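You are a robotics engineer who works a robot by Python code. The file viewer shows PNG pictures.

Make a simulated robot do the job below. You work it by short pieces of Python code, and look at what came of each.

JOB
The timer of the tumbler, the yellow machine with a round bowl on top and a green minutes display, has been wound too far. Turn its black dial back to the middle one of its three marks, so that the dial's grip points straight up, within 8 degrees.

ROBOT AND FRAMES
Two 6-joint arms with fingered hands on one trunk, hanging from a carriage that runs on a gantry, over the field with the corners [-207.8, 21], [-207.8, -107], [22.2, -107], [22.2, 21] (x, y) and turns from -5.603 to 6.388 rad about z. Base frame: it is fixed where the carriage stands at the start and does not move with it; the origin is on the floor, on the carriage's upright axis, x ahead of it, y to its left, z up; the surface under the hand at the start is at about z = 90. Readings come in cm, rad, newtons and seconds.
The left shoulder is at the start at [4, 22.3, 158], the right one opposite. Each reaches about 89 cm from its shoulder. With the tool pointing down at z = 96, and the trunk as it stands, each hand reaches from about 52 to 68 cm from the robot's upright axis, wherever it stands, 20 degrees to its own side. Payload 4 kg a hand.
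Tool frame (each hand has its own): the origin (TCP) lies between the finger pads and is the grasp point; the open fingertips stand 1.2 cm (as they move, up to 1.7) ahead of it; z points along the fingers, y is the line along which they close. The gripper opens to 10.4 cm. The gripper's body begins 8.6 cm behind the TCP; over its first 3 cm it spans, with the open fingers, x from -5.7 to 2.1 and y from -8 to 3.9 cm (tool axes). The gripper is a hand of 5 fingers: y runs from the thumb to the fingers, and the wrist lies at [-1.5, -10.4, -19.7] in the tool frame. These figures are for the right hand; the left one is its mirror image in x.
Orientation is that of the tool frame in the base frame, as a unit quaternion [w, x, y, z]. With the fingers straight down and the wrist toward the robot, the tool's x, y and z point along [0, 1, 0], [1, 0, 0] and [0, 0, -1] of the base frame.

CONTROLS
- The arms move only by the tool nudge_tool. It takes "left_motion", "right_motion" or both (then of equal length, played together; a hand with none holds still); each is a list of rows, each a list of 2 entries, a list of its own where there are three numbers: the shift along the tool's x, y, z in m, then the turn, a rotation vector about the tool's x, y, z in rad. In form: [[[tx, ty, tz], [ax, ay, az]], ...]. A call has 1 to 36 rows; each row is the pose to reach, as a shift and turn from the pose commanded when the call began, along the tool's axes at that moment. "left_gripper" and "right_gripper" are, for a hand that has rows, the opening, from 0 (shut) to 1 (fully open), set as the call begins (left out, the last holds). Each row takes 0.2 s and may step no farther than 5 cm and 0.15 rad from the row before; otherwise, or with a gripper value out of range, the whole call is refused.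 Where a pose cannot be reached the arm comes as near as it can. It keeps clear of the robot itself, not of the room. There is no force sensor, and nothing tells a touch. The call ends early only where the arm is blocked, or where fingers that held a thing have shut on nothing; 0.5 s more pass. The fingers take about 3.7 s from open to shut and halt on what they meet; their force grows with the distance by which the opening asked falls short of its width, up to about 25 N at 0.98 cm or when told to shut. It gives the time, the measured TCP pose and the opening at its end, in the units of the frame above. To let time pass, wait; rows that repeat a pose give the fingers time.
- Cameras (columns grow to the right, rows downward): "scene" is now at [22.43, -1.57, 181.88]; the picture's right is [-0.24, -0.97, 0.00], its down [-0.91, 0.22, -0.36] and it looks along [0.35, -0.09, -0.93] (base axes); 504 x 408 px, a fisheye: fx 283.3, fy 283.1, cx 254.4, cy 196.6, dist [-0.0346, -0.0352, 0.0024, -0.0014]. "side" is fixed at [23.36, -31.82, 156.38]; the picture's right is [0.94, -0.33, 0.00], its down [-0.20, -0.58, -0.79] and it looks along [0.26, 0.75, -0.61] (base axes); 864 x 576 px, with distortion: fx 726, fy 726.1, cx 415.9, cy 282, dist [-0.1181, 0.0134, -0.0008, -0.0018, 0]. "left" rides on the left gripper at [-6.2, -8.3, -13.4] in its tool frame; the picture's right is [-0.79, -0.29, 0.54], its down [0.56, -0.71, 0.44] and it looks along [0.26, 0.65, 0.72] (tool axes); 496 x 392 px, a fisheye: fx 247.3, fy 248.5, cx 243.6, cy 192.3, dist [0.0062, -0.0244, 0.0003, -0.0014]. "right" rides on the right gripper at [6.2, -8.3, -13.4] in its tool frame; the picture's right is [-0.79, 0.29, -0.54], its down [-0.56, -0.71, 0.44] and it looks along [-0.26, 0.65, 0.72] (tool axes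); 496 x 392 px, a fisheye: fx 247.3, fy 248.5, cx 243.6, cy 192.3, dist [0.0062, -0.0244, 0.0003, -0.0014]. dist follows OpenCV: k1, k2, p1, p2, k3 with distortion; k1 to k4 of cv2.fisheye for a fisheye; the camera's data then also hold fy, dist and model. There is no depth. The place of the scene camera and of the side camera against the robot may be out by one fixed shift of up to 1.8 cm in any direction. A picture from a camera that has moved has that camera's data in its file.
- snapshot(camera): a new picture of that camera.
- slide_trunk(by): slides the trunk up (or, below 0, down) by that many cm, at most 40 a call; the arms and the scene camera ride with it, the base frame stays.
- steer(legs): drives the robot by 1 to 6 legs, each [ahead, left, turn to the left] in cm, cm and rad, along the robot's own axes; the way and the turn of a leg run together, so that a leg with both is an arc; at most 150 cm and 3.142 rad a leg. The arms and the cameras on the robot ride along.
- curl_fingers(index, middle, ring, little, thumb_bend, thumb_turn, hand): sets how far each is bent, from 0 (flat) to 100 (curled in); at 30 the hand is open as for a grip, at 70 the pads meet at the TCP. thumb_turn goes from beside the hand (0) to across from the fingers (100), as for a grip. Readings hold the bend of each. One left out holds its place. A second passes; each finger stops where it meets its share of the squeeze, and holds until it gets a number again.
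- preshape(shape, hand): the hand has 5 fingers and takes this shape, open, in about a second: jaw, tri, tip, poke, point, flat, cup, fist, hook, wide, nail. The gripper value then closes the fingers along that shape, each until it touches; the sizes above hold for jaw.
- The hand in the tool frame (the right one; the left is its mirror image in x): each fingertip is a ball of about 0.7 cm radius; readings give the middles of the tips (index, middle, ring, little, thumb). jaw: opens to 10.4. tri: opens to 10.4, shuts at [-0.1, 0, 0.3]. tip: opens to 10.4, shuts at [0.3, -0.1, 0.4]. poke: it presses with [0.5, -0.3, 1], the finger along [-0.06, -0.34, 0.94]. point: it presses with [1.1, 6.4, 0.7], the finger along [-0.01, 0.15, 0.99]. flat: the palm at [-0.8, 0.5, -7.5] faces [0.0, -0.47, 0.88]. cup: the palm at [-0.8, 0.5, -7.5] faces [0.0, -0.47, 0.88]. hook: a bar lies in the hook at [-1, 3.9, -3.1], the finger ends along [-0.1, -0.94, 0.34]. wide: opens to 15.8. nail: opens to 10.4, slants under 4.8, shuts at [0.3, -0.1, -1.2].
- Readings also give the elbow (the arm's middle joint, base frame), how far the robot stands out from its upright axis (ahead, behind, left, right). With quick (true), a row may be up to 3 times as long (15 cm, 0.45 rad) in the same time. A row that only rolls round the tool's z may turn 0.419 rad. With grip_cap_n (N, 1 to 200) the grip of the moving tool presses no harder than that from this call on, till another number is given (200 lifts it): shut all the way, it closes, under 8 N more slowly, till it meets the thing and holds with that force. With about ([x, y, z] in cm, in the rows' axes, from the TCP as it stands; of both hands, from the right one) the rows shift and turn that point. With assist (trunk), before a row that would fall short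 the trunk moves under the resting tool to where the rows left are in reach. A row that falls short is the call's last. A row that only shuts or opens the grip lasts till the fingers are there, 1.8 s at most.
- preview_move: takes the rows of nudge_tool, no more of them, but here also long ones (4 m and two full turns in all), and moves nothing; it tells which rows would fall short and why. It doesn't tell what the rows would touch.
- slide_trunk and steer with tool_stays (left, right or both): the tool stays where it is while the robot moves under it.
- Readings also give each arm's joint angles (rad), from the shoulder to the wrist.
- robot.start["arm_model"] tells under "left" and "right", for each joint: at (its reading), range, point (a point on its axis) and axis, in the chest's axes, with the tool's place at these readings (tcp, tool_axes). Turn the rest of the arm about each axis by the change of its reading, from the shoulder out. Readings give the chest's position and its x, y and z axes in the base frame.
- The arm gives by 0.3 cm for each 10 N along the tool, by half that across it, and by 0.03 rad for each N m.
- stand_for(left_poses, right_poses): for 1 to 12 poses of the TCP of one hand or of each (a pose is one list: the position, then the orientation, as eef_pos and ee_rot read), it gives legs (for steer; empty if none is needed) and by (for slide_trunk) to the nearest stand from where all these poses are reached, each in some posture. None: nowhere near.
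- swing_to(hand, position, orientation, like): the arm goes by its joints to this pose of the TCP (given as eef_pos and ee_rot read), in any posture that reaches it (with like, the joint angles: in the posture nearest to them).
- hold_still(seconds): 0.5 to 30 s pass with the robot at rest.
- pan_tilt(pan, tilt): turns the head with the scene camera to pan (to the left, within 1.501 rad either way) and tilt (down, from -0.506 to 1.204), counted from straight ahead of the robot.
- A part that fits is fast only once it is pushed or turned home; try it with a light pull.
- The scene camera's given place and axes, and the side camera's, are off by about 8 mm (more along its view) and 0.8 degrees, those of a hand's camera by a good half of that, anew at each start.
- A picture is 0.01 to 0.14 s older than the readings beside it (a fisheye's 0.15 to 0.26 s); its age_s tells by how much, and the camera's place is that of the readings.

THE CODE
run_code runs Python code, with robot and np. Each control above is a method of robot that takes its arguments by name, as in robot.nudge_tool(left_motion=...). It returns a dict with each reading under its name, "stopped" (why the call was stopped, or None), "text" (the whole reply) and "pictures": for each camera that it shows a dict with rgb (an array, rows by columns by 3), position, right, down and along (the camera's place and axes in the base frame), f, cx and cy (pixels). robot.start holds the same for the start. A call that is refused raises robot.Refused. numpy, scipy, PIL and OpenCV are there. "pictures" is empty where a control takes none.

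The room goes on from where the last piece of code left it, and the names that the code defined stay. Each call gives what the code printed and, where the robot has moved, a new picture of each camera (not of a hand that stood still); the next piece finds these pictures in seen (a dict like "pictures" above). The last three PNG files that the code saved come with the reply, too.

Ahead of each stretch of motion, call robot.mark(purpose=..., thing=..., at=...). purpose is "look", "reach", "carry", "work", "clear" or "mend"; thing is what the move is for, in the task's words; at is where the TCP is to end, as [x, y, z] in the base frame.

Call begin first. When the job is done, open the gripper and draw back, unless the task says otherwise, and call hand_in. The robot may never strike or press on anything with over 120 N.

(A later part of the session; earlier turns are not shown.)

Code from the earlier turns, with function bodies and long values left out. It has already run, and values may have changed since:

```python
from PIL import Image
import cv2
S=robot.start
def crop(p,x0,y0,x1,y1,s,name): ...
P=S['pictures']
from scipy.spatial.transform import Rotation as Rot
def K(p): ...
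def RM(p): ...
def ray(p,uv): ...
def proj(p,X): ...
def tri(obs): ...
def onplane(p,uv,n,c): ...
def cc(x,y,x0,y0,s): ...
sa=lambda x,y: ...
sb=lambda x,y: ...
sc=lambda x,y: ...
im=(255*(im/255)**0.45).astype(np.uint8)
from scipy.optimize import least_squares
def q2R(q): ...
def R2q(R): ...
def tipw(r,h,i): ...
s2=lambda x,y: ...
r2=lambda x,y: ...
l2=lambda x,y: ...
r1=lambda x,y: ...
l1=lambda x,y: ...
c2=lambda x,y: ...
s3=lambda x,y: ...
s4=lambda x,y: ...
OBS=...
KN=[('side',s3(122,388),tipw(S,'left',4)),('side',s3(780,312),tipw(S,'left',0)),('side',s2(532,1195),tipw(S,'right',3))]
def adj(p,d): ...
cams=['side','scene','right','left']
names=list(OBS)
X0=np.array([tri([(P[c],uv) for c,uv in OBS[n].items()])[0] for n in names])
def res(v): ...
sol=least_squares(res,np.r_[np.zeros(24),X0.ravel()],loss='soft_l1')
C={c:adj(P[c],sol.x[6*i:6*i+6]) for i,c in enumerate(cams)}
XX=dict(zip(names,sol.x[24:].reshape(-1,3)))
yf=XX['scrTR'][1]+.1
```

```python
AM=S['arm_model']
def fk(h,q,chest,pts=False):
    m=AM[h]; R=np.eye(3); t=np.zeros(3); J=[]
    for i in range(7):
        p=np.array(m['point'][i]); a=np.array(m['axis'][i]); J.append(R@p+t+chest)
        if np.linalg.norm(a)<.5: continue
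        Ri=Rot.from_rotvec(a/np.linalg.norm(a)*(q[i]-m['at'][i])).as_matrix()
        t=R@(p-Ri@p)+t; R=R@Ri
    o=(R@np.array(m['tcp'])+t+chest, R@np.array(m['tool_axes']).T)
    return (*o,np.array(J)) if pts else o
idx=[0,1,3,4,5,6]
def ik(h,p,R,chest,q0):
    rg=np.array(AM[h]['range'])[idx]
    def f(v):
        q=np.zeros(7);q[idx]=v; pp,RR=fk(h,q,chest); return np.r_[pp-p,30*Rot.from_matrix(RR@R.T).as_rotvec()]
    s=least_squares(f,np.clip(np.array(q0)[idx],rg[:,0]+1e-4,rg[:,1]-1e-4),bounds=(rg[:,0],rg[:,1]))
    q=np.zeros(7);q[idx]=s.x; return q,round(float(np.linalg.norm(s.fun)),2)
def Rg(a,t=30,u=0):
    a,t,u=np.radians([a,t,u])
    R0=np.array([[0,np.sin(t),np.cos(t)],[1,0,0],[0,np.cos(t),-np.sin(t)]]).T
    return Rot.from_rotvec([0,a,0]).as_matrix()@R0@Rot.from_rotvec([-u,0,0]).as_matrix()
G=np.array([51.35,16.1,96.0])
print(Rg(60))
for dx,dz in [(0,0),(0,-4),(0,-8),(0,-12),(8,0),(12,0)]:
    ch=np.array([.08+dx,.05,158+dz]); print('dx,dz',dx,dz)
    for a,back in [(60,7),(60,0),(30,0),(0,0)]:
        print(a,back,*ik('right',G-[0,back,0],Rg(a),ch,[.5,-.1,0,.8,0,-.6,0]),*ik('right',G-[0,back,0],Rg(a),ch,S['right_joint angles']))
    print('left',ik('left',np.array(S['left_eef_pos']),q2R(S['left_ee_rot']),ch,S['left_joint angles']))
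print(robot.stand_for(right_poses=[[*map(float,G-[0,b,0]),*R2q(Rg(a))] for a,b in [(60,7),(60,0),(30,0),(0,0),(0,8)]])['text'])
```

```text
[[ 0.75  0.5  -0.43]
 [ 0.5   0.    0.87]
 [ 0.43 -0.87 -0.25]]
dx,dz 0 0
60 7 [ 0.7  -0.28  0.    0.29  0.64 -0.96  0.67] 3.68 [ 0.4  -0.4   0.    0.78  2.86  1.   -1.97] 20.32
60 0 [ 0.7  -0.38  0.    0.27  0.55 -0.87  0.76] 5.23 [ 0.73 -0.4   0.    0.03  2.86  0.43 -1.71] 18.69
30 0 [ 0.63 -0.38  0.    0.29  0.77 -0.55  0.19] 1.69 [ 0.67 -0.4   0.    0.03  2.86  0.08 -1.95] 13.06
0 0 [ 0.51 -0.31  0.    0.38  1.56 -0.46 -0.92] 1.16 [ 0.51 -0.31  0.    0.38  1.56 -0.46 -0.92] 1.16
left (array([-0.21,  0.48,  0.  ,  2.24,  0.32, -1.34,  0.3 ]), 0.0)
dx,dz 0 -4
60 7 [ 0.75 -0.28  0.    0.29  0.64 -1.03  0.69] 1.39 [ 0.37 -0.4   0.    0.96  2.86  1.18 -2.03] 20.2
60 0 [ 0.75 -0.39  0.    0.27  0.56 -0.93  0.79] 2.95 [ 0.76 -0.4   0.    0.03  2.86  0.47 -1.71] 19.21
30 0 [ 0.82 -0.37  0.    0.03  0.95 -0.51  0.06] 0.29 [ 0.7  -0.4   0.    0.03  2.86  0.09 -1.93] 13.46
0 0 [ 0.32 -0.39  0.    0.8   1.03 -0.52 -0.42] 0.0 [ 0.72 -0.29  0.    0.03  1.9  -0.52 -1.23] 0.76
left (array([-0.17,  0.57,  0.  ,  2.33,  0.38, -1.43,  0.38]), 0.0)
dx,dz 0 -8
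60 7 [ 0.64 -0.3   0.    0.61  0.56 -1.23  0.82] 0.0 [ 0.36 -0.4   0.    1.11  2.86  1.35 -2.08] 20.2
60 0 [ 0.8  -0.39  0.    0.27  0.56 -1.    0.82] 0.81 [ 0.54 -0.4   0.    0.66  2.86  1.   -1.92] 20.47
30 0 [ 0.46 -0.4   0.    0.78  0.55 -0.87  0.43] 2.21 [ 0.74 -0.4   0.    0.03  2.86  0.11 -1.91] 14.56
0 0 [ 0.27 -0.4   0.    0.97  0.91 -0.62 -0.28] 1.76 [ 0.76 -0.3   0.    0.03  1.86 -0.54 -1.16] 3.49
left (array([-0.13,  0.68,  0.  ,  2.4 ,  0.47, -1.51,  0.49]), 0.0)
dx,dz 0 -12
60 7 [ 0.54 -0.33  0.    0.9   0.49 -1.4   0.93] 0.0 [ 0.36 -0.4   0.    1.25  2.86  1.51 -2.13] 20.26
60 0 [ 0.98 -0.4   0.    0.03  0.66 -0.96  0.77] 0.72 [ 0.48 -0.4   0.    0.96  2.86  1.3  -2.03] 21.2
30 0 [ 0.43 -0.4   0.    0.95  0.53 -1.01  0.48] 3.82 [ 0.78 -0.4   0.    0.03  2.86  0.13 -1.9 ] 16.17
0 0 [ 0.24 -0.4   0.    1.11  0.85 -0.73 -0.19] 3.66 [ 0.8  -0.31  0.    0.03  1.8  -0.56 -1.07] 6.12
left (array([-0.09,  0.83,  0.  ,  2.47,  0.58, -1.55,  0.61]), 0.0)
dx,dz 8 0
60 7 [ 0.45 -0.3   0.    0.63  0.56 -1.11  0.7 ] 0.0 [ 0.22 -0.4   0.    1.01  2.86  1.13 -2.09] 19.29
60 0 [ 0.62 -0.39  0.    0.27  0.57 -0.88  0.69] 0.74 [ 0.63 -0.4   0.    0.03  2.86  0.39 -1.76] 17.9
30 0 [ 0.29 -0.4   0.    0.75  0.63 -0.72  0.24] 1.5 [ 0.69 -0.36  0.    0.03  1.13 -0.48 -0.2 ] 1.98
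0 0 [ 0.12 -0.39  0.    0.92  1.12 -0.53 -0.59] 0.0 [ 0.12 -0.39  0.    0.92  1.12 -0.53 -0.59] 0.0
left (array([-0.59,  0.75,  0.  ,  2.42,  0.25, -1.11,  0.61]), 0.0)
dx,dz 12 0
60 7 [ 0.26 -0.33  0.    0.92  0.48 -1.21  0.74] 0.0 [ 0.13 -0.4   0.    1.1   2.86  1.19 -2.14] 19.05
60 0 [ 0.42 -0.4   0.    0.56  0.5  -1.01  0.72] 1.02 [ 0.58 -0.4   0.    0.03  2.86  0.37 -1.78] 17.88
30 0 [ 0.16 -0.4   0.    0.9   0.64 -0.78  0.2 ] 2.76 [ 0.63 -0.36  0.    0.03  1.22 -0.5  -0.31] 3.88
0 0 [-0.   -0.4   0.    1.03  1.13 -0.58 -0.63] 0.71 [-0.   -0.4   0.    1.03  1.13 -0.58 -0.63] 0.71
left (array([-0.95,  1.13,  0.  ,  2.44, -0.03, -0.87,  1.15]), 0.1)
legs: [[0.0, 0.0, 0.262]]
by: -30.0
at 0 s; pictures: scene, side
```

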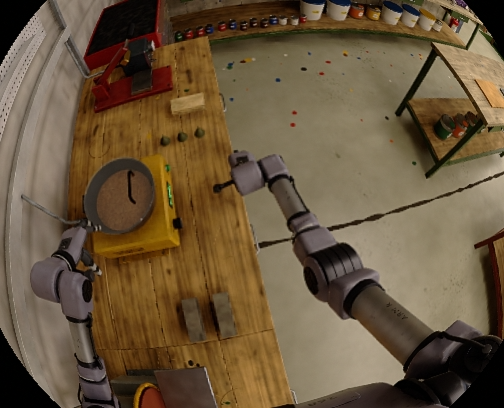

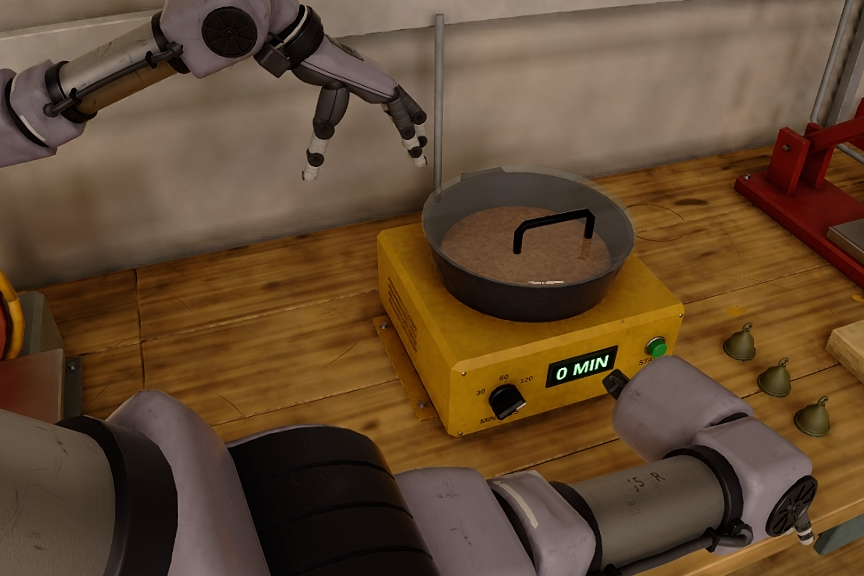

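```python
print('back edge',[onplane(C['side'],uv,[0,0,1],90) for uv in [(136,268),(40,288),(700,158),(350,226)]])
print('pipe top',tri([(C['side'],(439,15)),(C['scene'],(23,197))]), tri([(C['side'],(439,15)),(C['left'],(45,12))]))
print('bowl',[onplane(C['side'],uv,[0,0,1],109) for uv in [(422,215),(635,235),(535,287),(520,166)]])
def Rz(h): return Rot.from_rotvec([0,0,h]).as_matrix()
ch0=np.array([.08,.05,158.])
for dx,dy,h,dz in [(8,0,.15,0),(10,0,.15,0),(10,-2,.2,0),(12,-3,.2,0),(12,-4,.25,0),(10,-5,.3,0),(0,0,.15,-10)]:
    print('stand',dx,dy,h,dz,'left tcp',Rz(h)@np.array(S['left_eef_pos'])+[dx,dy,dz],'r shoulder',Rz(h)@np.array([4,-22.3,158])+[dx,dy,dz])
    q=[.5,-.1,0,.8,0.5,-1,.6]
    for a,back in [(60,7),(60,0),(30,0),(0,0),(-10,0),(0,10)]:
        q,e=ik('right',Rz(h).T@(G-[0,back,0]-[dx,dy,dz]),Rz(h).T@Rg(a),ch0,q); print('  ',a,back,q,e)
```

```text
back edge [array([12.44, 65.58, 90.  ]), array([-1.91, 65.44, 90.  ]), array([116.67,  65.98,  90.  ]), array([46.53, 65.47, 90.  ])]
pipe top (array([ 59.48,  60.69, 124.41]), [0.22, 0.22]) (array([ 47.86,  33.03, 135.28]), [1.64, 1.64])
bowl [array([ 48.48,  36.65, 109.  ]), array([ 70.17,  24.46, 109.  ]), array([ 54.79,  19.72, 109.  ]), array([ 64.81,  43.58, 109.  ])]
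stand 8 0 0.15 0 left tcp [ 43.62  40.74 118.15] r shoulder [ 15.29 -21.45 158.  ]
   60 7 [ 0.3  -0.2   0.    0.92  0.61 -1.18  0.8 ] 0.0
   60 0 [ 0.41 -0.31  0.    0.7   0.55 -1.03  0.82] 0.0
   30 0 [ 0.14 -0.37  0.    1.04  0.52 -0.76  0.42] 0.0
   0 0 [ 0.04 -0.33  0.    1.08  1.13 -0.49 -0.47] 0.0
   -10 0 [ 0.05 -0.27  0.    1.    1.57 -0.5  -0.98] 0.0
   0 10 [-0.06 -0.15  0.    1.27  1.19 -0.61 -0.38] 0.0
stand 10 0 0.15 0 left tcp [ 45.62  40.74 118.15] r shoulder [ 17.29 -21.45 158.  ]
   60 7 [ 0.22 -0.22  0.    1.03  0.59 -1.21  0.82] 0.0
   60 0 [ 0.31 -0.33  0.    0.83  0.51 -1.08  0.84] 0.0
   30 0 [ 0.07 -0.39  0.    1.11  0.5  -0.77  0.41] 0.0
   0 0 [-0.03 -0.34  0.    1.14  1.11 -0.5  -0.48] 0.0
   -10 0 [-0.01 -0.29  0.    1.07  1.54 -0.5  -0.96] 0.0
   0 10 [-0.12 -0.17  0.    1.33  1.19 -0.61 -0.38] 0.0
stand 10 -2 0.2 0 left tcp [ 43.54  40.47 118.15] r shoulder [ 18.35 -23.06 158.  ]
   60 7 [ 0.21 -0.22  0.    1.05  0.59 -1.18  0.85] 0.0
   60 0 [ 0.31 -0.33  0.    0.84  0.51 -1.05  0.87] 0.0
   30 0 [ 0.08 -0.39  0.    1.11  0.48 -0.73  0.46] 0.0
   0 0 [-0.02 -0.35  0.    1.14  1.12 -0.45 -0.47] 0.0
   -10 0 [-0.01 -0.29  0.    1.06  1.6  -0.46 -1.01] 0.0
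   0 10 [-0.13 -0.18  0.    1.33  1.18 -0.57 -0.37] 0.0
stand 12 -3 0.2 0 left tcp [ 45.54  39.47 118.15] r shoulder [ 20.35 -24.06 158.  ]
   60 7 [ 0.15 -0.25  0.    1.11  0.55 -1.18  0.86] 0.0
   60 0 [ 0.25 -0.36  0.    0.91  0.46 -1.05  0.89] 0.0
   30 0 [ 0.05 -0.4   0.    1.11  0.51 -0.72  0.42] 0.85
   0 0 [-0.07 -0.38  0.    1.16  1.11 -0.45 -0.51] 0.0
   -10 0 [-0.05 -0.32  0.    1.09  1.6  -0.46 -1.04] 0.0
   0 10 [-0.18 -0.21  0.    1.37  1.17 -0.56 -0.39] 0.0
stand 12 -4 0.25 0 left tcp [ 43.38  40.09 118.15] r shoulder [ 21.39 -24.62 158.  ]
   60 7 [ 0.13 -0.24  0.    1.14  0.56 -1.17  0.9 ] 0.0
   60 0 [ 0.23 -0.35  0.    0.94  0.47 -1.04  0.92] 0.0
   30 0 [ 0.03 -0.4   0.    1.14  0.48 -0.7   0.47] 0.48
   0 0 [-0.07 -0.37  0.    1.17  1.13 -0.41 -0.49] 0.0
   -10 0 [-0.05 -0.31  0.    1.09  1.66 -0.42 -1.07] 0.0
   0 10 [-0.19 -0.21  0.    1.38  1.18 -0.52 -0.38] 0.0
stand 10 -5 0.3 0 left tcp [ 39.13  40.61 118.15] r shoulder [ 20.41 -25.12 158.  ]
   60 7 [ 0.17 -0.2   0.    1.1   0.6  -1.14  0.93] 0.0
   60 0 [ 0.29 -0.31  0.    0.89  0.52 -1.01  0.94] 0.0
   30 0 [ 0.07 -0.38  0.    1.11  0.46 -0.66  0.54] 0.0
   0 0 [-0.02 -0.34  0.    1.14  1.15 -0.36 -0.46] 0.0
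   -10 0 [-0.   -0.27  0.    1.05  1.76 -0.39 -1.11] 0.0
   0 10 [-0.15 -0.18  0.    1.35  1.18 -0.48 -0.34] 0.0
stand 0 0 0.15 -10 left tcp [ 35.62  40.74 108.15] r shoulder [  7.29 -21.45 148.  ]
   60 7 [ 0.44 -0.2   0.    1.06  0.59 -1.4   0.98] 0.0
   60 0 [ 0.52 -0.31  0.    0.88  0.5  -1.27  1.  ] 0.0
   30 0 [ 0.26 -0.39  0.    1.21  0.38 -0.99  0.64] 0.0
   0 0 [ 0.11 -0.4   0.    1.31  0.65 -0.64  0.02] 0.0
   -10 0 [ 0.09 -0.37  0.    1.3   0.9  -0.56 -0.31] 0.0
   0 10 [ 0.03 -0.2   0.    1.49  0.82 -0.76  0.06] 0.0
at 0 s; pictures: none, as the robot has not moved
```

```python
dx,dy,h=6.5,3,.2
q=[.5,-.1,0,.8,0.5,-1,.6]
for a,off in [(60,[0,-9,3.5]),(60,[0,-3,0]),(60,[0,0,0]),(45,[0,0,0]),(30,[0,0,0]),(15,[0,0,0]),(0,[0,0,0]),(-10,[0,0,0]),(0,[0,-10,3])]:
    q,e=ik('right',Rz(h).T@(G+off-[dx,dy,0]),Rz(h).T@Rg(a),ch0,q); print('  ',a,off,q,e)
pS=Rz(h).T@(G+[0,-9,4.5]-[dx,dy,0]); RS=Rz(h).T@Rg(60)
qS,e=ik('right',pS,RS,ch0,[.5,-.1,0,.8,0.5,-1,.6]); print(pS,qS,e)
q0=np.array(S['right_joint angles'])
for s in np.linspace(0,1,11):
    p,R,J=fk('right',q0+(qS-q0)*s,ch0,True)
    tips=(R@np.array(S['right_fingertips']).T).T+p
    print(round(s,1),p,'cam',p+R@[6.2,-8.3,-13.4],'tips min z',tips[:,2].min().round(1),'max y',tips[:,1].max().round(1),'wrist',J[5])
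```

```text
60 [0, -9, 3.5] [ 0.2  -0.08  0.    1.21  0.7  -1.34  0.9 ] 0.0
   60 [0, -3, 0] [ 0.33 -0.17  0.    0.89  0.65 -1.15  0.82] 0.0
   60 [0, 0, 0] [ 0.37 -0.22  0.    0.81  0.62 -1.1   0.83] 0.0
   45 [0, 0, 0] [ 0.23 -0.25  0.    1.01  0.56 -0.97  0.68] 0.0
   30 [0, 0, 0] [ 0.12 -0.28  0.    1.12  0.6  -0.8   0.45] 0.0
   15 [0, 0, 0] [ 0.05 -0.28  0.    1.16  0.76 -0.62  0.12] 0.0
   0 [0, 0, 0] [ 0.02 -0.24  0.    1.15  1.15 -0.5  -0.4 ] 0.0
   -10 [0, 0, 0] [ 0.03 -0.19  0.    1.08  1.59 -0.5  -0.89] 0.0
   0 [0, -10, 3] [-0.12 -0.08  0.    1.45  1.12 -0.63 -0.18] 0.0
[ 44.77  -4.89 100.5 ] [ 0.19 -0.08  0.    1.26  0.69 -1.37  0.93] 0.0
0.0 [62.08 -5.33 98.02] cam [ 53.8    0.97 111.39] tips min z 97.7 max y -4.2 wrist [ 51.63  -6.69 117.74]
0.1 [65.82 -6.85 99.79] cam [ 55.6   -0.09 111.49] tips min z 98.2 max y -5.7 wrist [ 50.67  -7.65 116.21]
0.2 [ 68.39  -7.03 102.6 ] cam [ 56.06  -1.18 112.63] tips min z 100.0 max y -5.1 wrist [ 49.75  -8.88 114.81]
0.3 [ 69.29  -5.87 105.63] cam [ 55.09  -2.29 114.14] tips min z 102.6 max y -3.6 wrist [ 48.89 -10.34 113.61]
0.4 [ 68.35  -3.81 108.05] cam [ 53.13  -3.64 115.48] tips min z 105.1 max y -1.4 wrist [ 48.07 -12.01 112.65]
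0.5 [ 65.75  -1.52 109.27] cam [ 50.9   -5.41 116.44] tips min z 106.8 max y 0.6 wrist [ 47.28 -13.82 111.99]
0.6 [ 61.96   0.24 109.12] cam [ 49.15  -7.49 117.06] tips min z 106.2 max y 1.7 wrist [ 46.51 -15.72 111.67]
0.7 [ 57.56   0.95 107.79] cam [ 48.3   -9.54 117.33] tips min z 103.2 max y 1.6 wrist [ 45.76 -17.64 111.69]
0.8 [ 53.05   0.34 105.64] cam [ 48.34 -11.26 117.04] tips min z 99.4 max y 1.2 wrist [ 44.99 -19.5  112.07]
0.9 [ 48.76  -1.62 103.08] cam [ 48.87 -12.73 115.87] tips min z 96.0 max y -0.7 wrist [ 44.2  -21.24 112.79]
1.0 [ 44.77  -4.89 100.5 ] cam [ 49.26 -14.48 113.72] tips min z 93.8 max y -4.1 wrist [ 43.38 -22.8  113.82]
at 0 s; pictures: none, as the robot has not moved
```

```python
robot.mark(purpose='reach',thing='black dial of the tumbler',at=[51.35,7.1,100.5])
r=robot.preshape(shape='tri',hand='right')
r=robot.swing_to(hand='right',position=[float(v) for v in pS],orientation=R2q(RS),like=[float(v) for v in qS])
print(r['text'])
```

```text
t: 5.5
left_eef_pos: [41.31, 34.97, 118.14]
left_ee_rot: [0.0, 0.707, 0.707, 0.0]
left_width: 10.35
left_shape: jaw
left_bend: [30.0, 30.0, 30.0, 30.0, 30.0, 98.0]
left_fingertips: [[-1.09, 5.79, 0.33], [1.01, 5.93, 0.37], [3.11, 5.92, -0.03], [5.48, 5.55, -1.76], [0.07, -5.84, 0.17]]
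left_joint angles: [-0.201, 0.476, 0.0, 2.238, 0.316, -1.344, 0.295]
left_elbow: [0.59, 38.21, 127.3]
right_eef_pos: [44.9, -4.88, 100.5]
right_ee_rot: [-0.609, 0.739, 0.282, 0.06]
right_width: 10.41
right_shape: tri
right_bend: [30.0, 30.0, 95.0, 96.0, 30.0, 98.0]
right_fingertips: [[1.15, 5.83, 0.32], [-0.95, 5.92, 0.35], [-2.55, -0.67, -5.44], [-4.13, -1.0, -6.22], [-0.07, -5.93, 0.2]]
right_joint angles: [0.192, -0.086, 0.0, 1.257, 0.688, -1.372, 0.927]
right_elbow: [13.63, -19.33, 125.24]
trunk travel left (down, up): [-75.3, 4.7]
robot x, y, heading: [0.29, -0.29, 0.002]
stands out: [50.9, 9.4, 45.2, 28.3]
chest position: [0.08, 0.05, 157.97]
chest axes: [[1.0, 0.0, 0.0], [0.0, 1.0, 0.0], [0.0, 0.0, 1.0]]
head pan, tilt: [-0.241, 1.201]
at 6 s; pictures: scene, right, side
```

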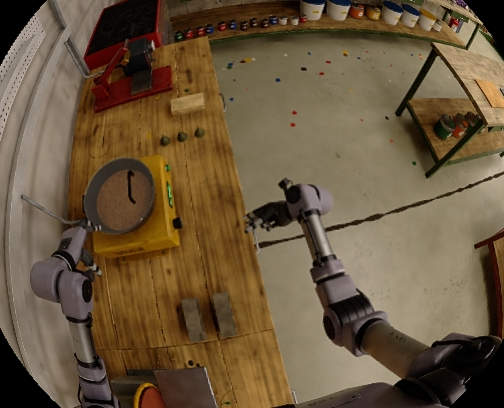

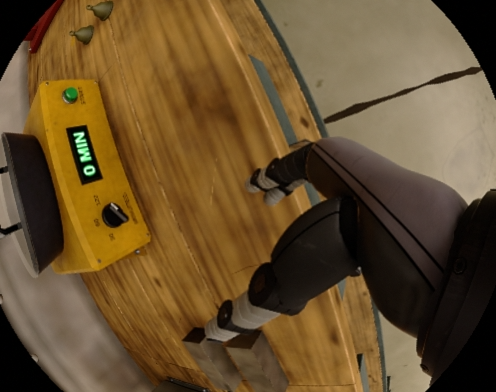

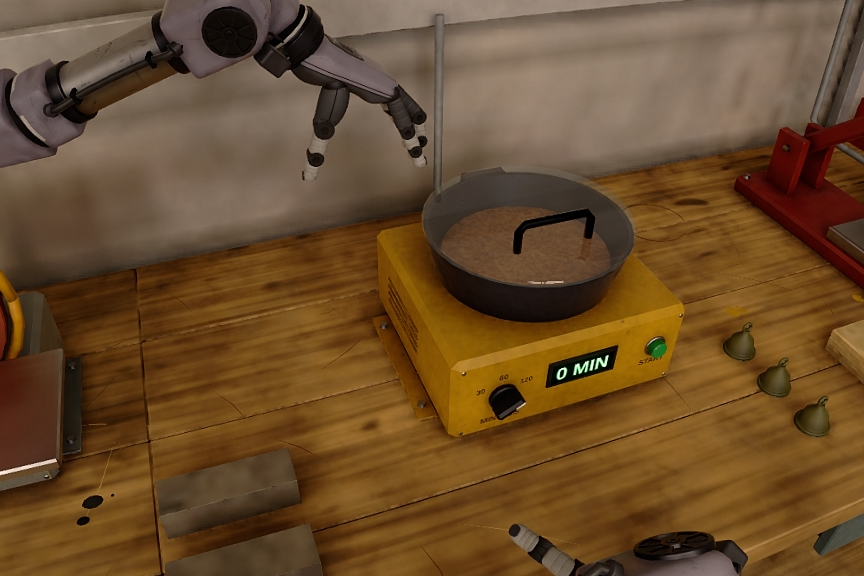

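```python
P1=dict(seen); R1=r
r=robot.steer(legs=[[6.8,2.4,0.2]])
print(r['text'])
```

```text
t: 6.8
left_eef_pos: [39.95, 45.51, 118.04]
left_ee_rot: [-0.001, 0.632, 0.775, 0.0]
left_width: 10.35
left_shape: jaw
left_bend: [30.0, 30.0, 30.0, 30.0, 30.0, 98.0]
left_fingertips: [[-1.09, 5.79, 0.33], [1.01, 5.93, 0.37], [3.11, 5.92, -0.03], [5.48, 5.55, -1.76], [0.07, -5.84, 0.17]]
left_joint angles: [-0.202, 0.476, 0.0, 2.238, 0.318, -1.342, 0.295]
left_elbow: [-0.49, 40.5, 127.33]
right_eef_pos: [51.38, 7.28, 100.58]
right_ee_rot: [-0.612, 0.706, 0.357, -0.002]
right_width: 10.41
right_shape: tri
right_bend: [30.0, 30.0, 95.0, 96.0, 30.0, 98.0]
right_fingertips: [[1.15, 5.83, 0.32], [-0.95, 5.92, 0.35], [-2.55, -0.67, -5.44], [-4.13, -1.0, -6.22], [-0.07, -5.93, 0.2]]
right_joint angles: [0.192, -0.086, 0.0, 1.257, 0.688, -1.374, 0.927]
right_elbow: [23.81, -13.12, 124.79]
trunk travel left (down, up): [-75.3, 4.7]
robot x, y, heading: [6.43, 3.09, 0.207]
stands out: [50.9, 9.4, 45.2, 28.3]
chest position: [6.53, 3.11, 157.93]
chest axes: [[0.9795, 0.2015, 0.0], [-0.2015, 0.9795, 0.0], [0.0, 0.0, 1.0]]
head pan, tilt: [-0.241, 1.201]
at 7 s; pictures: scene, right, left, side
```

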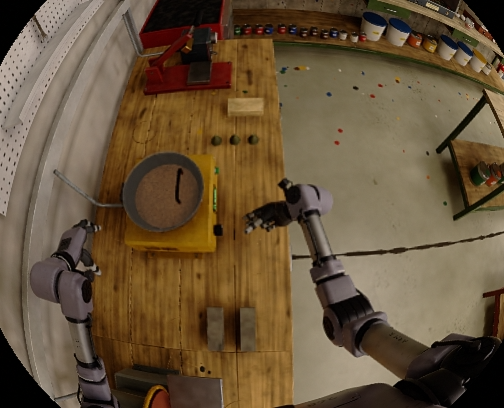

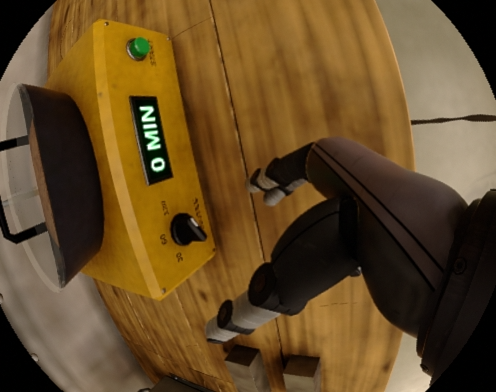

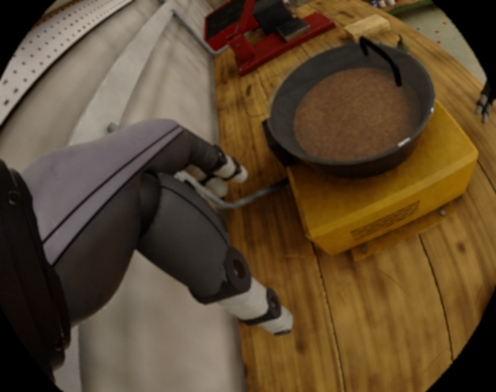

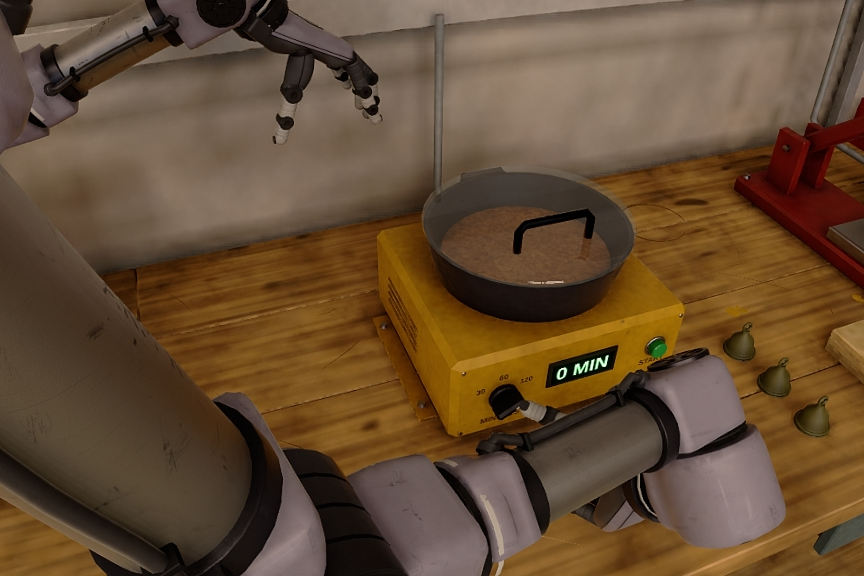

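```python
P2=dict(seen); R2=r
def cropg(p,x0,y0,x1,y1,s,name,g=.6):
    im=np.asarray(p['rgb']).astype(float)[y0:y1,x0:x1]; im=(255*(im/255)**g).astype(np.uint8)
    Image.fromarray(im).resize(((x1-x0)*s,(y1-y0)*s),Image.BICUBIC).save(name)
cropg(P2['right'],135,170,235,305,8,'a.png')
cropg(P1['right'],70,170,160,280,10,'b.png')
cropg(P2['right'],90,10,190,110,8,'c.png')
for p in (P1,P2): print({a:b for a,b in p['right'].items() if a!='rgb'})
```

```text
{'position': array([ 49.13, -14.46, 113.74]), 'right': array([-0.38, -0.81, -0.45]), 'down': array([-0.92,  0.29,  0.26]), 'along': array([-0.08,  0.52, -0.85]), 'f': 247.3, 'cx': 243.6, 'cy': 192.3, 'fy': 248.5, 'dist': array([ 0.01, -0.02,  0.  , -0.  ]), 'model': 'fisheye', 'age_s': 0.233}
{'position': array([ 57.66,  -1.27, 113.71]), 'right': array([-0.21, -0.87, -0.45]), 'down': array([-0.96,  0.09,  0.26]), 'along': array([-0.18,  0.49, -0.85]), 'f': 247.3, 'cx': 243.6, 'cy': 192.3, 'fy': 248.5, 'dist': array([ 0.01, -0.02,  0.  , -0.  ]), 'model': 'fisheye', 'age_s': 0.243}
at 7 s; pictures: a.png, b.png, c.png
```

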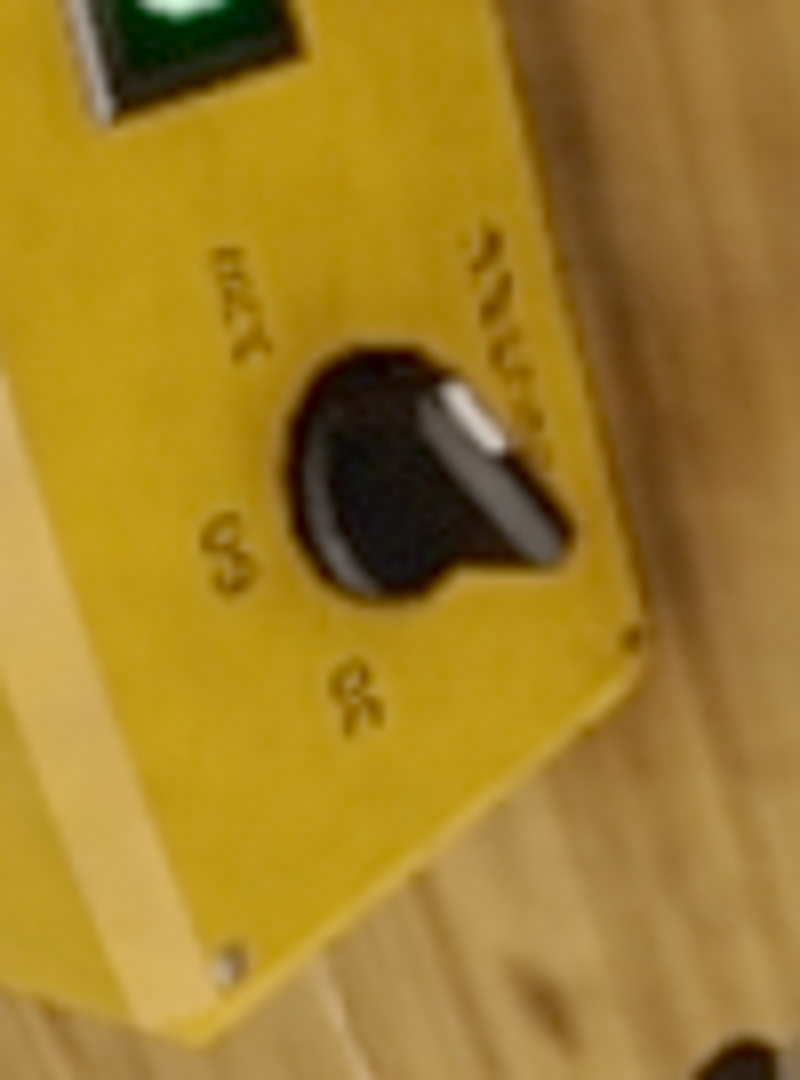

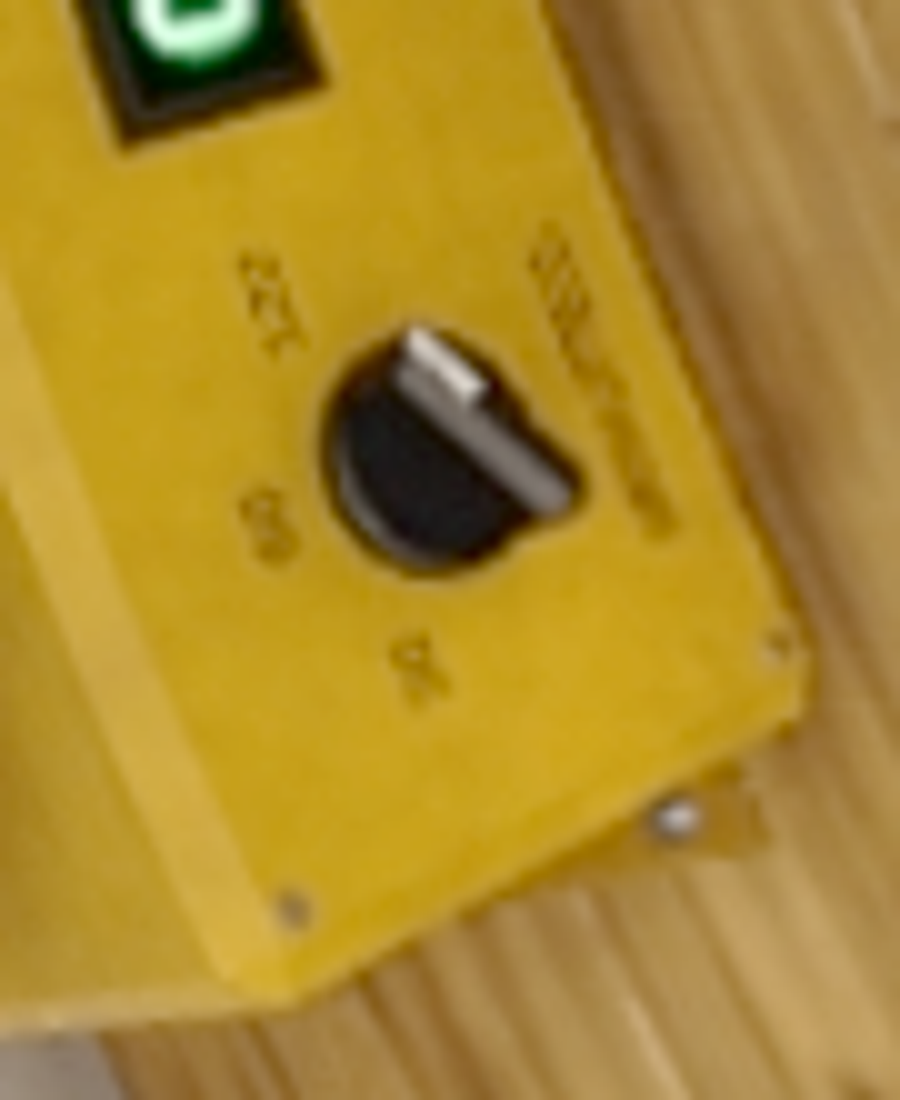

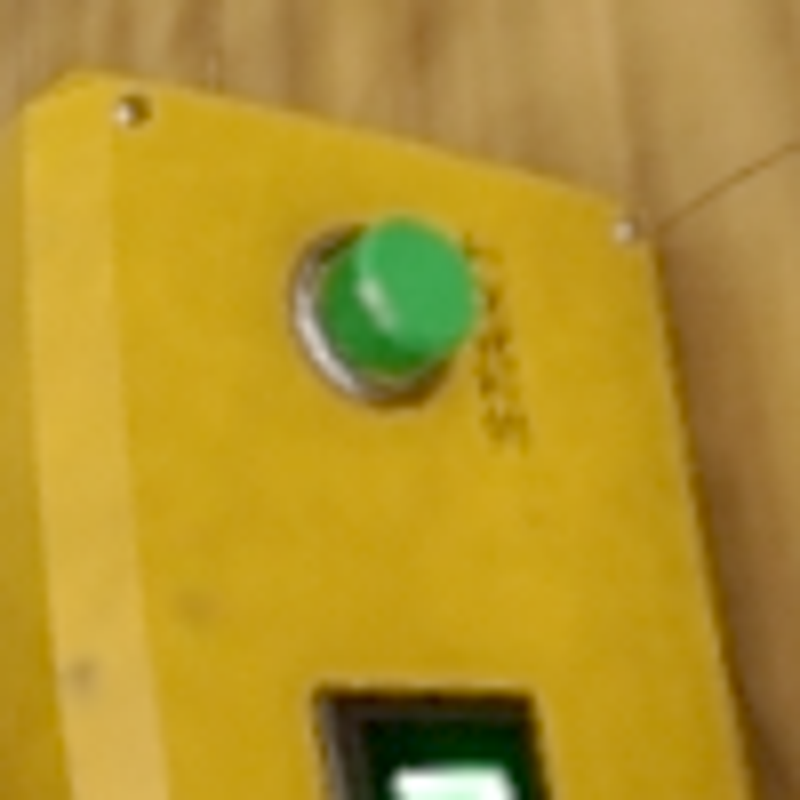

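```python
cropg(P2['right'],190,150,310,360,5,'a.png')
cropg(P2['scene'],195,195,295,265,10,'b.png')
cropg(P2['side'],480,370,570,440,10,'c.png')
for i in (0,1,4): print(i,tipw(R2,'right',i),proj(P2['right'],tipw(R2,'right',i)),proj(C['side'],tipw(R2,'right',i)),proj(C['side'],tipw(R1,'right',i)))
```

```text
0 [55.02  8.16 95.95] [[249.05 178.07]] [[574.38 449.9 ]] [[581.08 575.76]]
1 [53.49  7.12 94.96] [[268.6  191.81]] [[564.87 467.57]] [[566.33 594.35]]
4 [ 48.27   7.4  105.63] [[211.01 326.61]] [[528.69 408.91]] [[520.56 532.85]]
at 7 s; pictures: a.png, b.png, c.png
```

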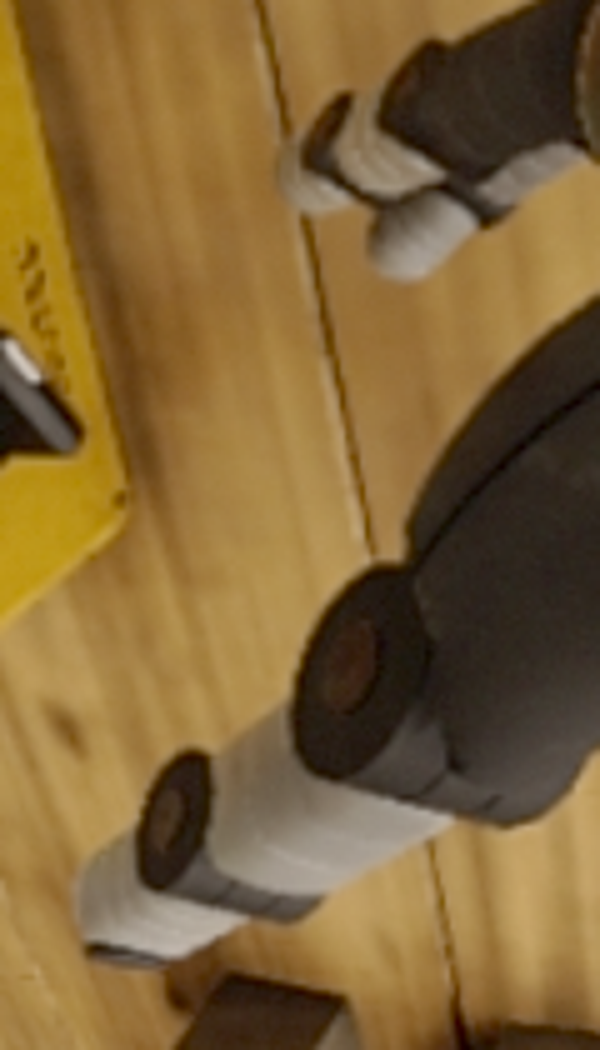

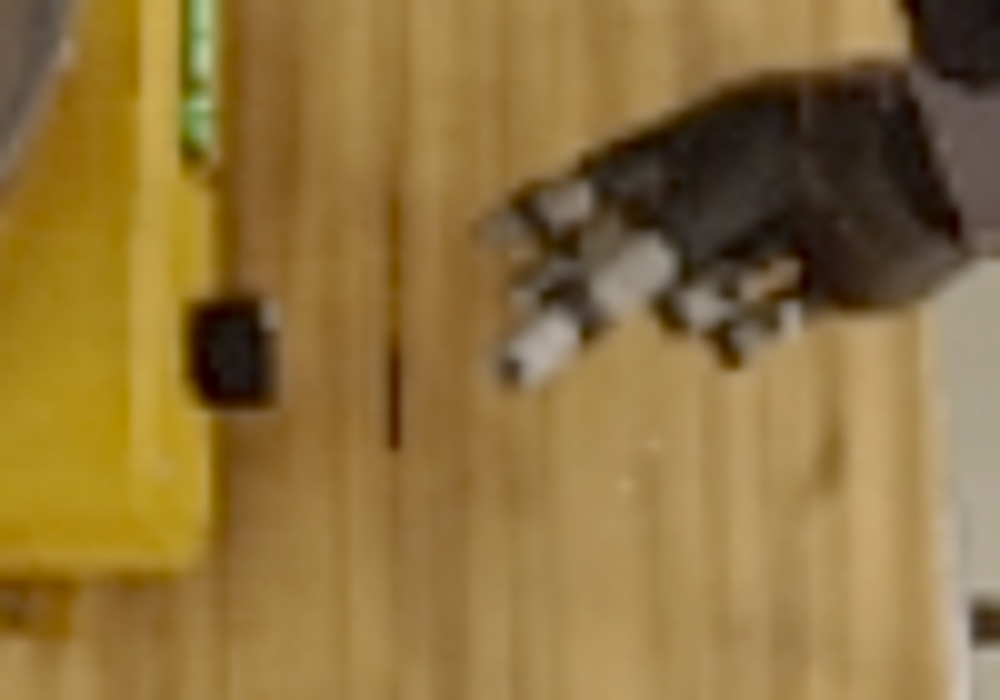

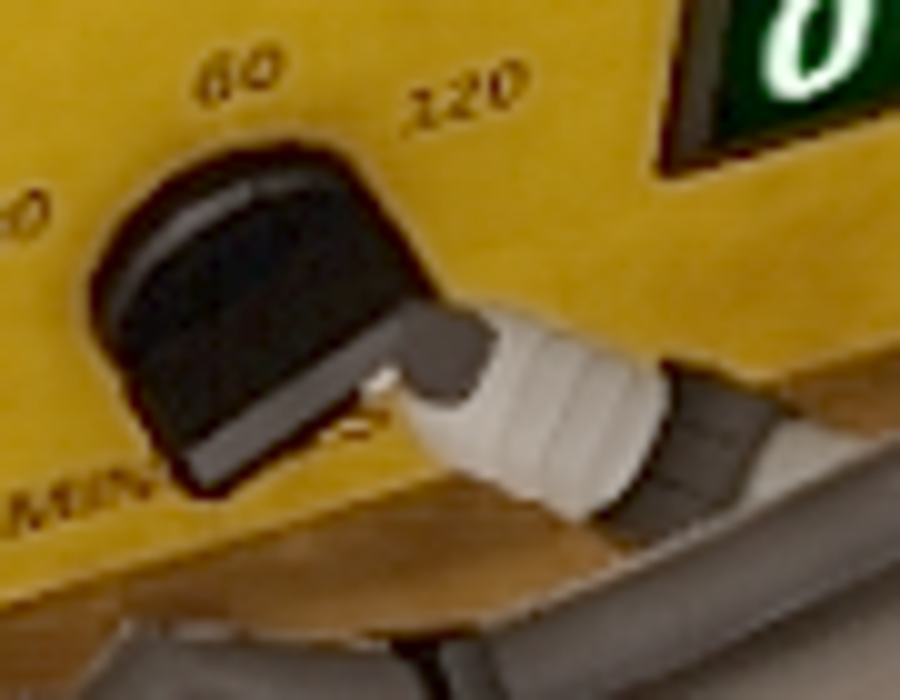

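```python
ra=lambda x,y:cc(x,y,135,170,8); rb=lambda x,y:cc(x,y,70,170,10); rc=lambda x,y:cc(x,y,90,10,8)
rd=lambda x,y:cc(x,y,190,150,5); c3=lambda x,y:cc(x,y,195,195,10); s5=lambda x,y:cc(x,y,480,370,10)
V={'side':('side',P['side']),'scene':('scene',P['scene']),'right':('right',P['right']),'left':('left',P['left']),
   'r1':('right',P1['right']),'r2':('right',P2['right']),'sc2':('scene',P2['scene'])}
OBS['white'].update(r1=rb(412,332),r2=ra(449,387),sc2=c3(270,303))
OBS['w0']={'side':s4(615,630),'r1':rb(480,392),'r2':ra(498,448)}
OBS['e0']={'side':s4(345,755),'r1':rb(560,505),'r2':ra(553,555)}
OBS['m60']={'side':sa(440,225),'r1':rb(268,527),'r2':ra(228,555)}
OBS['m30']={'side':sa(207,372),'r1':rb(417,672),'r2':ra(355,697)}
OBS['m120']={'side':sa(665,248),'r1':rb(272,303),'r2':ra(240,305)}
OBS['scrTL']={'side':sa(38,187),'r1':rb(293,909),'r2':ra(230,965)}
OBS['scrBL']={'side':sc(301,700),'r1':rb(778,645),'r2':ra(630,640)}
OBS['scrTR'].update(r2=rc(132,110)); OBS['scrBR']={'right':r1(530,428),'r2':rc(627,230)}
OBS['btn'].update(r2=rc(418,285)); OBS['flscr'].update(r1=rb(677,818))
OBS['dispBL']={'side':sa(862,328),'r1':rb(330,88),'r2':ra(306,55)}
KN2=KN+[('side',s5(485,392),tipw(R2,'right',4)),('sc2',c3(522,362),tipw(R2,'right',4)),('sc2',c3(505,228),tipw(R2,'right',0)),
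 ('r2',rd(315,175),tipw(R2,'right',0)),('r2',rd(408,243),tipw(R2,'right',1)),('r2',rd(135,905),tipw(R2,'right',4))]
def adjc(p,d):
    q=dict(p); M0=RM(p); M=M0@Rot.from_rotvec(d[3:]).as_matrix()
    q['position']=np.array(p['position'])+M0@d[:3]; q['right'],q['down'],q['along']=M.T; return q
names=list(OBS)
X0=np.array([tri([(V[c][1],uv) for c,uv in OBS[n].items()])[0] for n in names])
def res(v):
    D={c:v[6*i:6*i+6] for i,c in enumerate(cams)}
    CC={k:adjc(p,D[c]) for k,(c,p) in V.items()}; X=v[24:].reshape(-1,3); r=[]
    for i,c in enumerate(cams):
        r+=list(v[6*i:6*i+3]/(0.8 if i<2 else 0.3))+list(v[6*i+3:6*i+6]/(0.009 if i<2 else 0.006))
    for n,x in zip(names,X):
        for c,uv in OBS[n].items(): r+=list((proj(CC[c],x)[0]-uv)/0.7)
    for c,uv,x in KN2: r+=list((proj(CC[c],x)[0]-uv)/1.5)
    r.append((X[names.index('spot')][2]-90)/0.5)
    return np.array(r)
sol=least_squares(res,np.r_[np.zeros(24),X0.ravel()],loss='soft_l1')
print(sol.cost,len(sol.fun)); print(sol.x[:24].reshape(4,6)*[1,1,1,57,57,57]); print(sol.fun[-19:])
D={c:sol.x[6*i:6*i+6] for i,c in enumerate(cams)}
XX=dict(zip(names,sol.x[24:].reshape(-1,3)))
for n in names: print(n,XX[n])
def rect(p,y,name,c=(51.35,96),half=5,s=80,g=.6):
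    n=2*half*s; u=(np.arange(n)+.5)/s-half; xx,zz=np.meshgrid(c[0]+u,c[1]-u)
    uv=proj(p,np.c_[xx.ravel(),np.full(n*n,y),zz.ravel()]).reshape(n,n,2).astype(np.float32)
    im=cv2.remap(np.asarray(p['rgb']).astype(np.uint8),uv[...,0],uv[...,1],cv2.INTER_CUBIC); im=(255*(im/255)**g).astype(np.uint8)
    for k in range(0,n,s): im[k,::4]=[0,255,255]; im[::4,k]=[0,255,255]
    im[n//2,:]=[255,0,0]; im[:,n//2]=[255,0,0]
    Image.fromarray(im).save(name)
rect(adjc(P1['right'],D['right']),XX['white'][1],'a.png'); rect(adjc(P1['right'],D['right']),XX['m60'][1]-.5,'b.png'); rect(adjc(P['side'],D['side']),XX['white'][1],'c.png')
```

```text
28.279456428311768 179
[[ 0.26  0.55  1.09 -0.26  0.25  0.29]
 [-0.09 -0.27  1.43 -0.27  0.04 -1.06]
 [-0.76 -0.25 -0.21  0.41  1.25  0.24]
 [-0.07  0.13  0.01  0.02  0.02  0.02]]
[-0.12 -2.74 -0.72 -2.15 -0.83 -0.09 -0.24 -0.77 -0.35  0.18 -0.6   0.15
  0.05 -1.07  0.34 -1.21  2.3   0.1  -0.2 ]
bell1 [87.23 18.98 94.03]
bell2 [87.24 11.99 94.02]
bell3 [87.27  5.01 94.06]
spot [91.88 25.8  89.9 ]
blk [98.76 14.73 90.35]
btn [71.43 17.13 96.52]
scrTR [ 74.33  18.31 100.34]
dispTR [66.21 18.53 97.91]
flscr [44.06 24.23 90.4 ]
foot [ 55.63  25.75 108.95]
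corner [150.62  -5.76  90.42]
white [52.63 14.91 96.93]
w0 [51.61 14.96 96.28]
e0 [49.8  15.24 95.47]
m60 [51.17 17.68 98.72]
m30 [48.52 17.72 97.34]
m120 [53.99 17.62 97.41]
scrTL [ 46.43  17.84 100.75]
scrBL [46.45 17.84 91.18]
scrBR [74.24 18.16 90.69]
dispBL [56.7  17.56 95.22]
at 7 s; pictures: a.png, b.png, c.png
```

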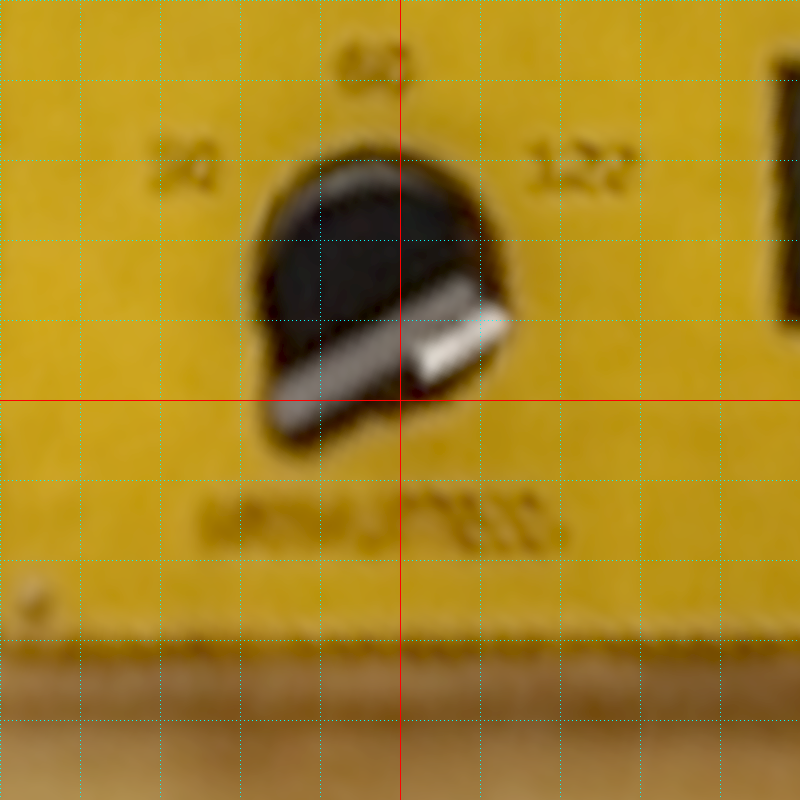

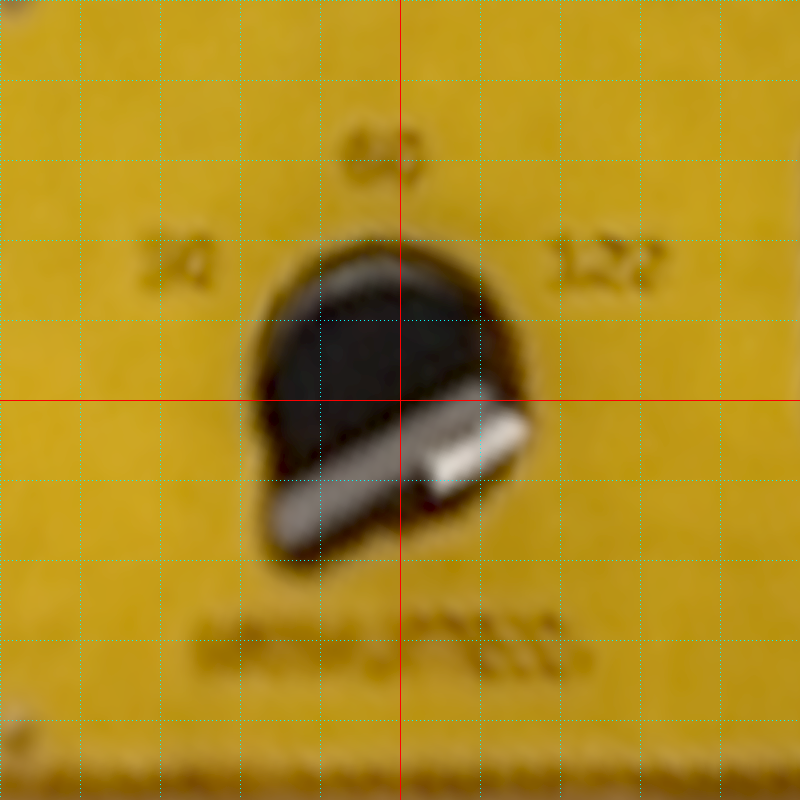

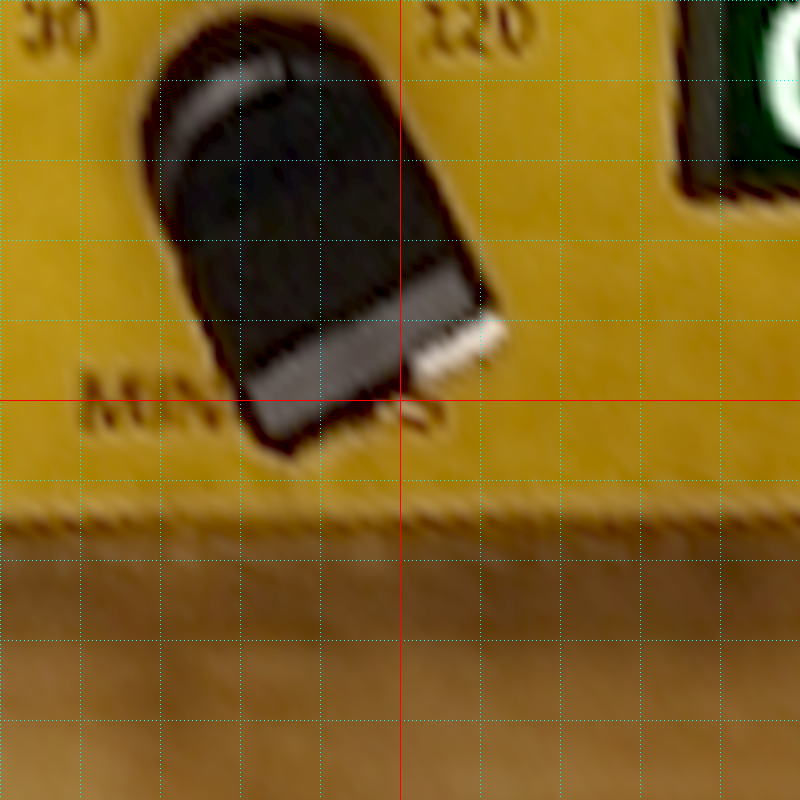

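```python
AX=np.array([51.22,0,96.05]); T=22
def pose(a,y,s=.2):
    return AX+[s*np.sin(np.radians(a)),y,s*np.cos(np.radians(a))],Rg(a,T)
def rows(r,poses):
    p0=np.array(r['right_eef_pos']);R0=q2R(r['right_ee_rot'])
    return [[(R0.T@(p-p0)/100).tolist(),Rot.from_matrix(R0.T@R).as_rotvec().tolist()] for p,R in poses]
def slerp(Ra,Rb,s): return Ra@Rot.from_rotvec(s*Rot.from_matrix(Ra.T@Rb).as_rotvec()).as_matrix()
p0=np.array(r['right_eef_pos']);R0=q2R(r['right_ee_rot']); p1,Rr=pose(60,15.4)
ps=[]
N=14
for i in range(1,N+1):
    u=i/N; s=u*u*(3-2*u)
    b1=p0+[0,2,-2.5]; b2=p1+[0,-4.5,0]
    ps.append(((1-s)**3*p0+3*(1-s)**2*s*b1+3*(1-s)*s*s*b2+s**3*p1,slerp(R0,Rr,s)))
pv=robot.preview_move(right_motion=rows(r,ps+[pose(a,15.55) for a in range(55,-11,-5)]))
print(pv['text'])
ch=np.array(r['chest position']); Rc=np.array(r['chest axes']).T; q=r['right_joint angles']
for a in (60,45,30,15,0,-10):
    p,R=pose(a,15.55); q,e=ik('right',Rc.T@(p-ch),Rc.T@R,np.zeros(3),q); print(a,q,e)
```

```text
right hand would fall short: row 15, 16, 17, 18, 19, 20, 21, 22, 23, 24, 25, 26, 27, 28 (row 15: the arm would meet the robot's body; short by 0.3 cm and 0.087 rad; another posture of the arm reaches the last pose; with assist the robot looks for a place from which the rows are in reach)
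right fingertips at the last pose, as now bent (base frame): [[56.7, 16.3, 98.1], [57.2, 15.6, 96.2], [50.5, 9.5, 95.7], [50.4, 8.3, 94.5], [45.3, 15.8, 95.1]]
60 [ 0.28 -0.2   0.    0.92  0.71 -1.05  0.87] 0.0
45 [ 0.17 -0.22  0.    1.06  0.71 -0.91  0.67] 0.0
30 [ 0.1  -0.23  0.    1.12  0.82 -0.75  0.38] 0.0
15 [ 0.05 -0.21  0.    1.13  1.07 -0.62 -0.03] 0.0
0 [ 0.05 -0.16  0.    1.05  1.54 -0.57 -0.62] 0.0
-10 [ 0.1  -0.12  0.    0.89  1.94 -0.64 -1.1 ] 0.0
at 7 s; pictures: scene, side
```

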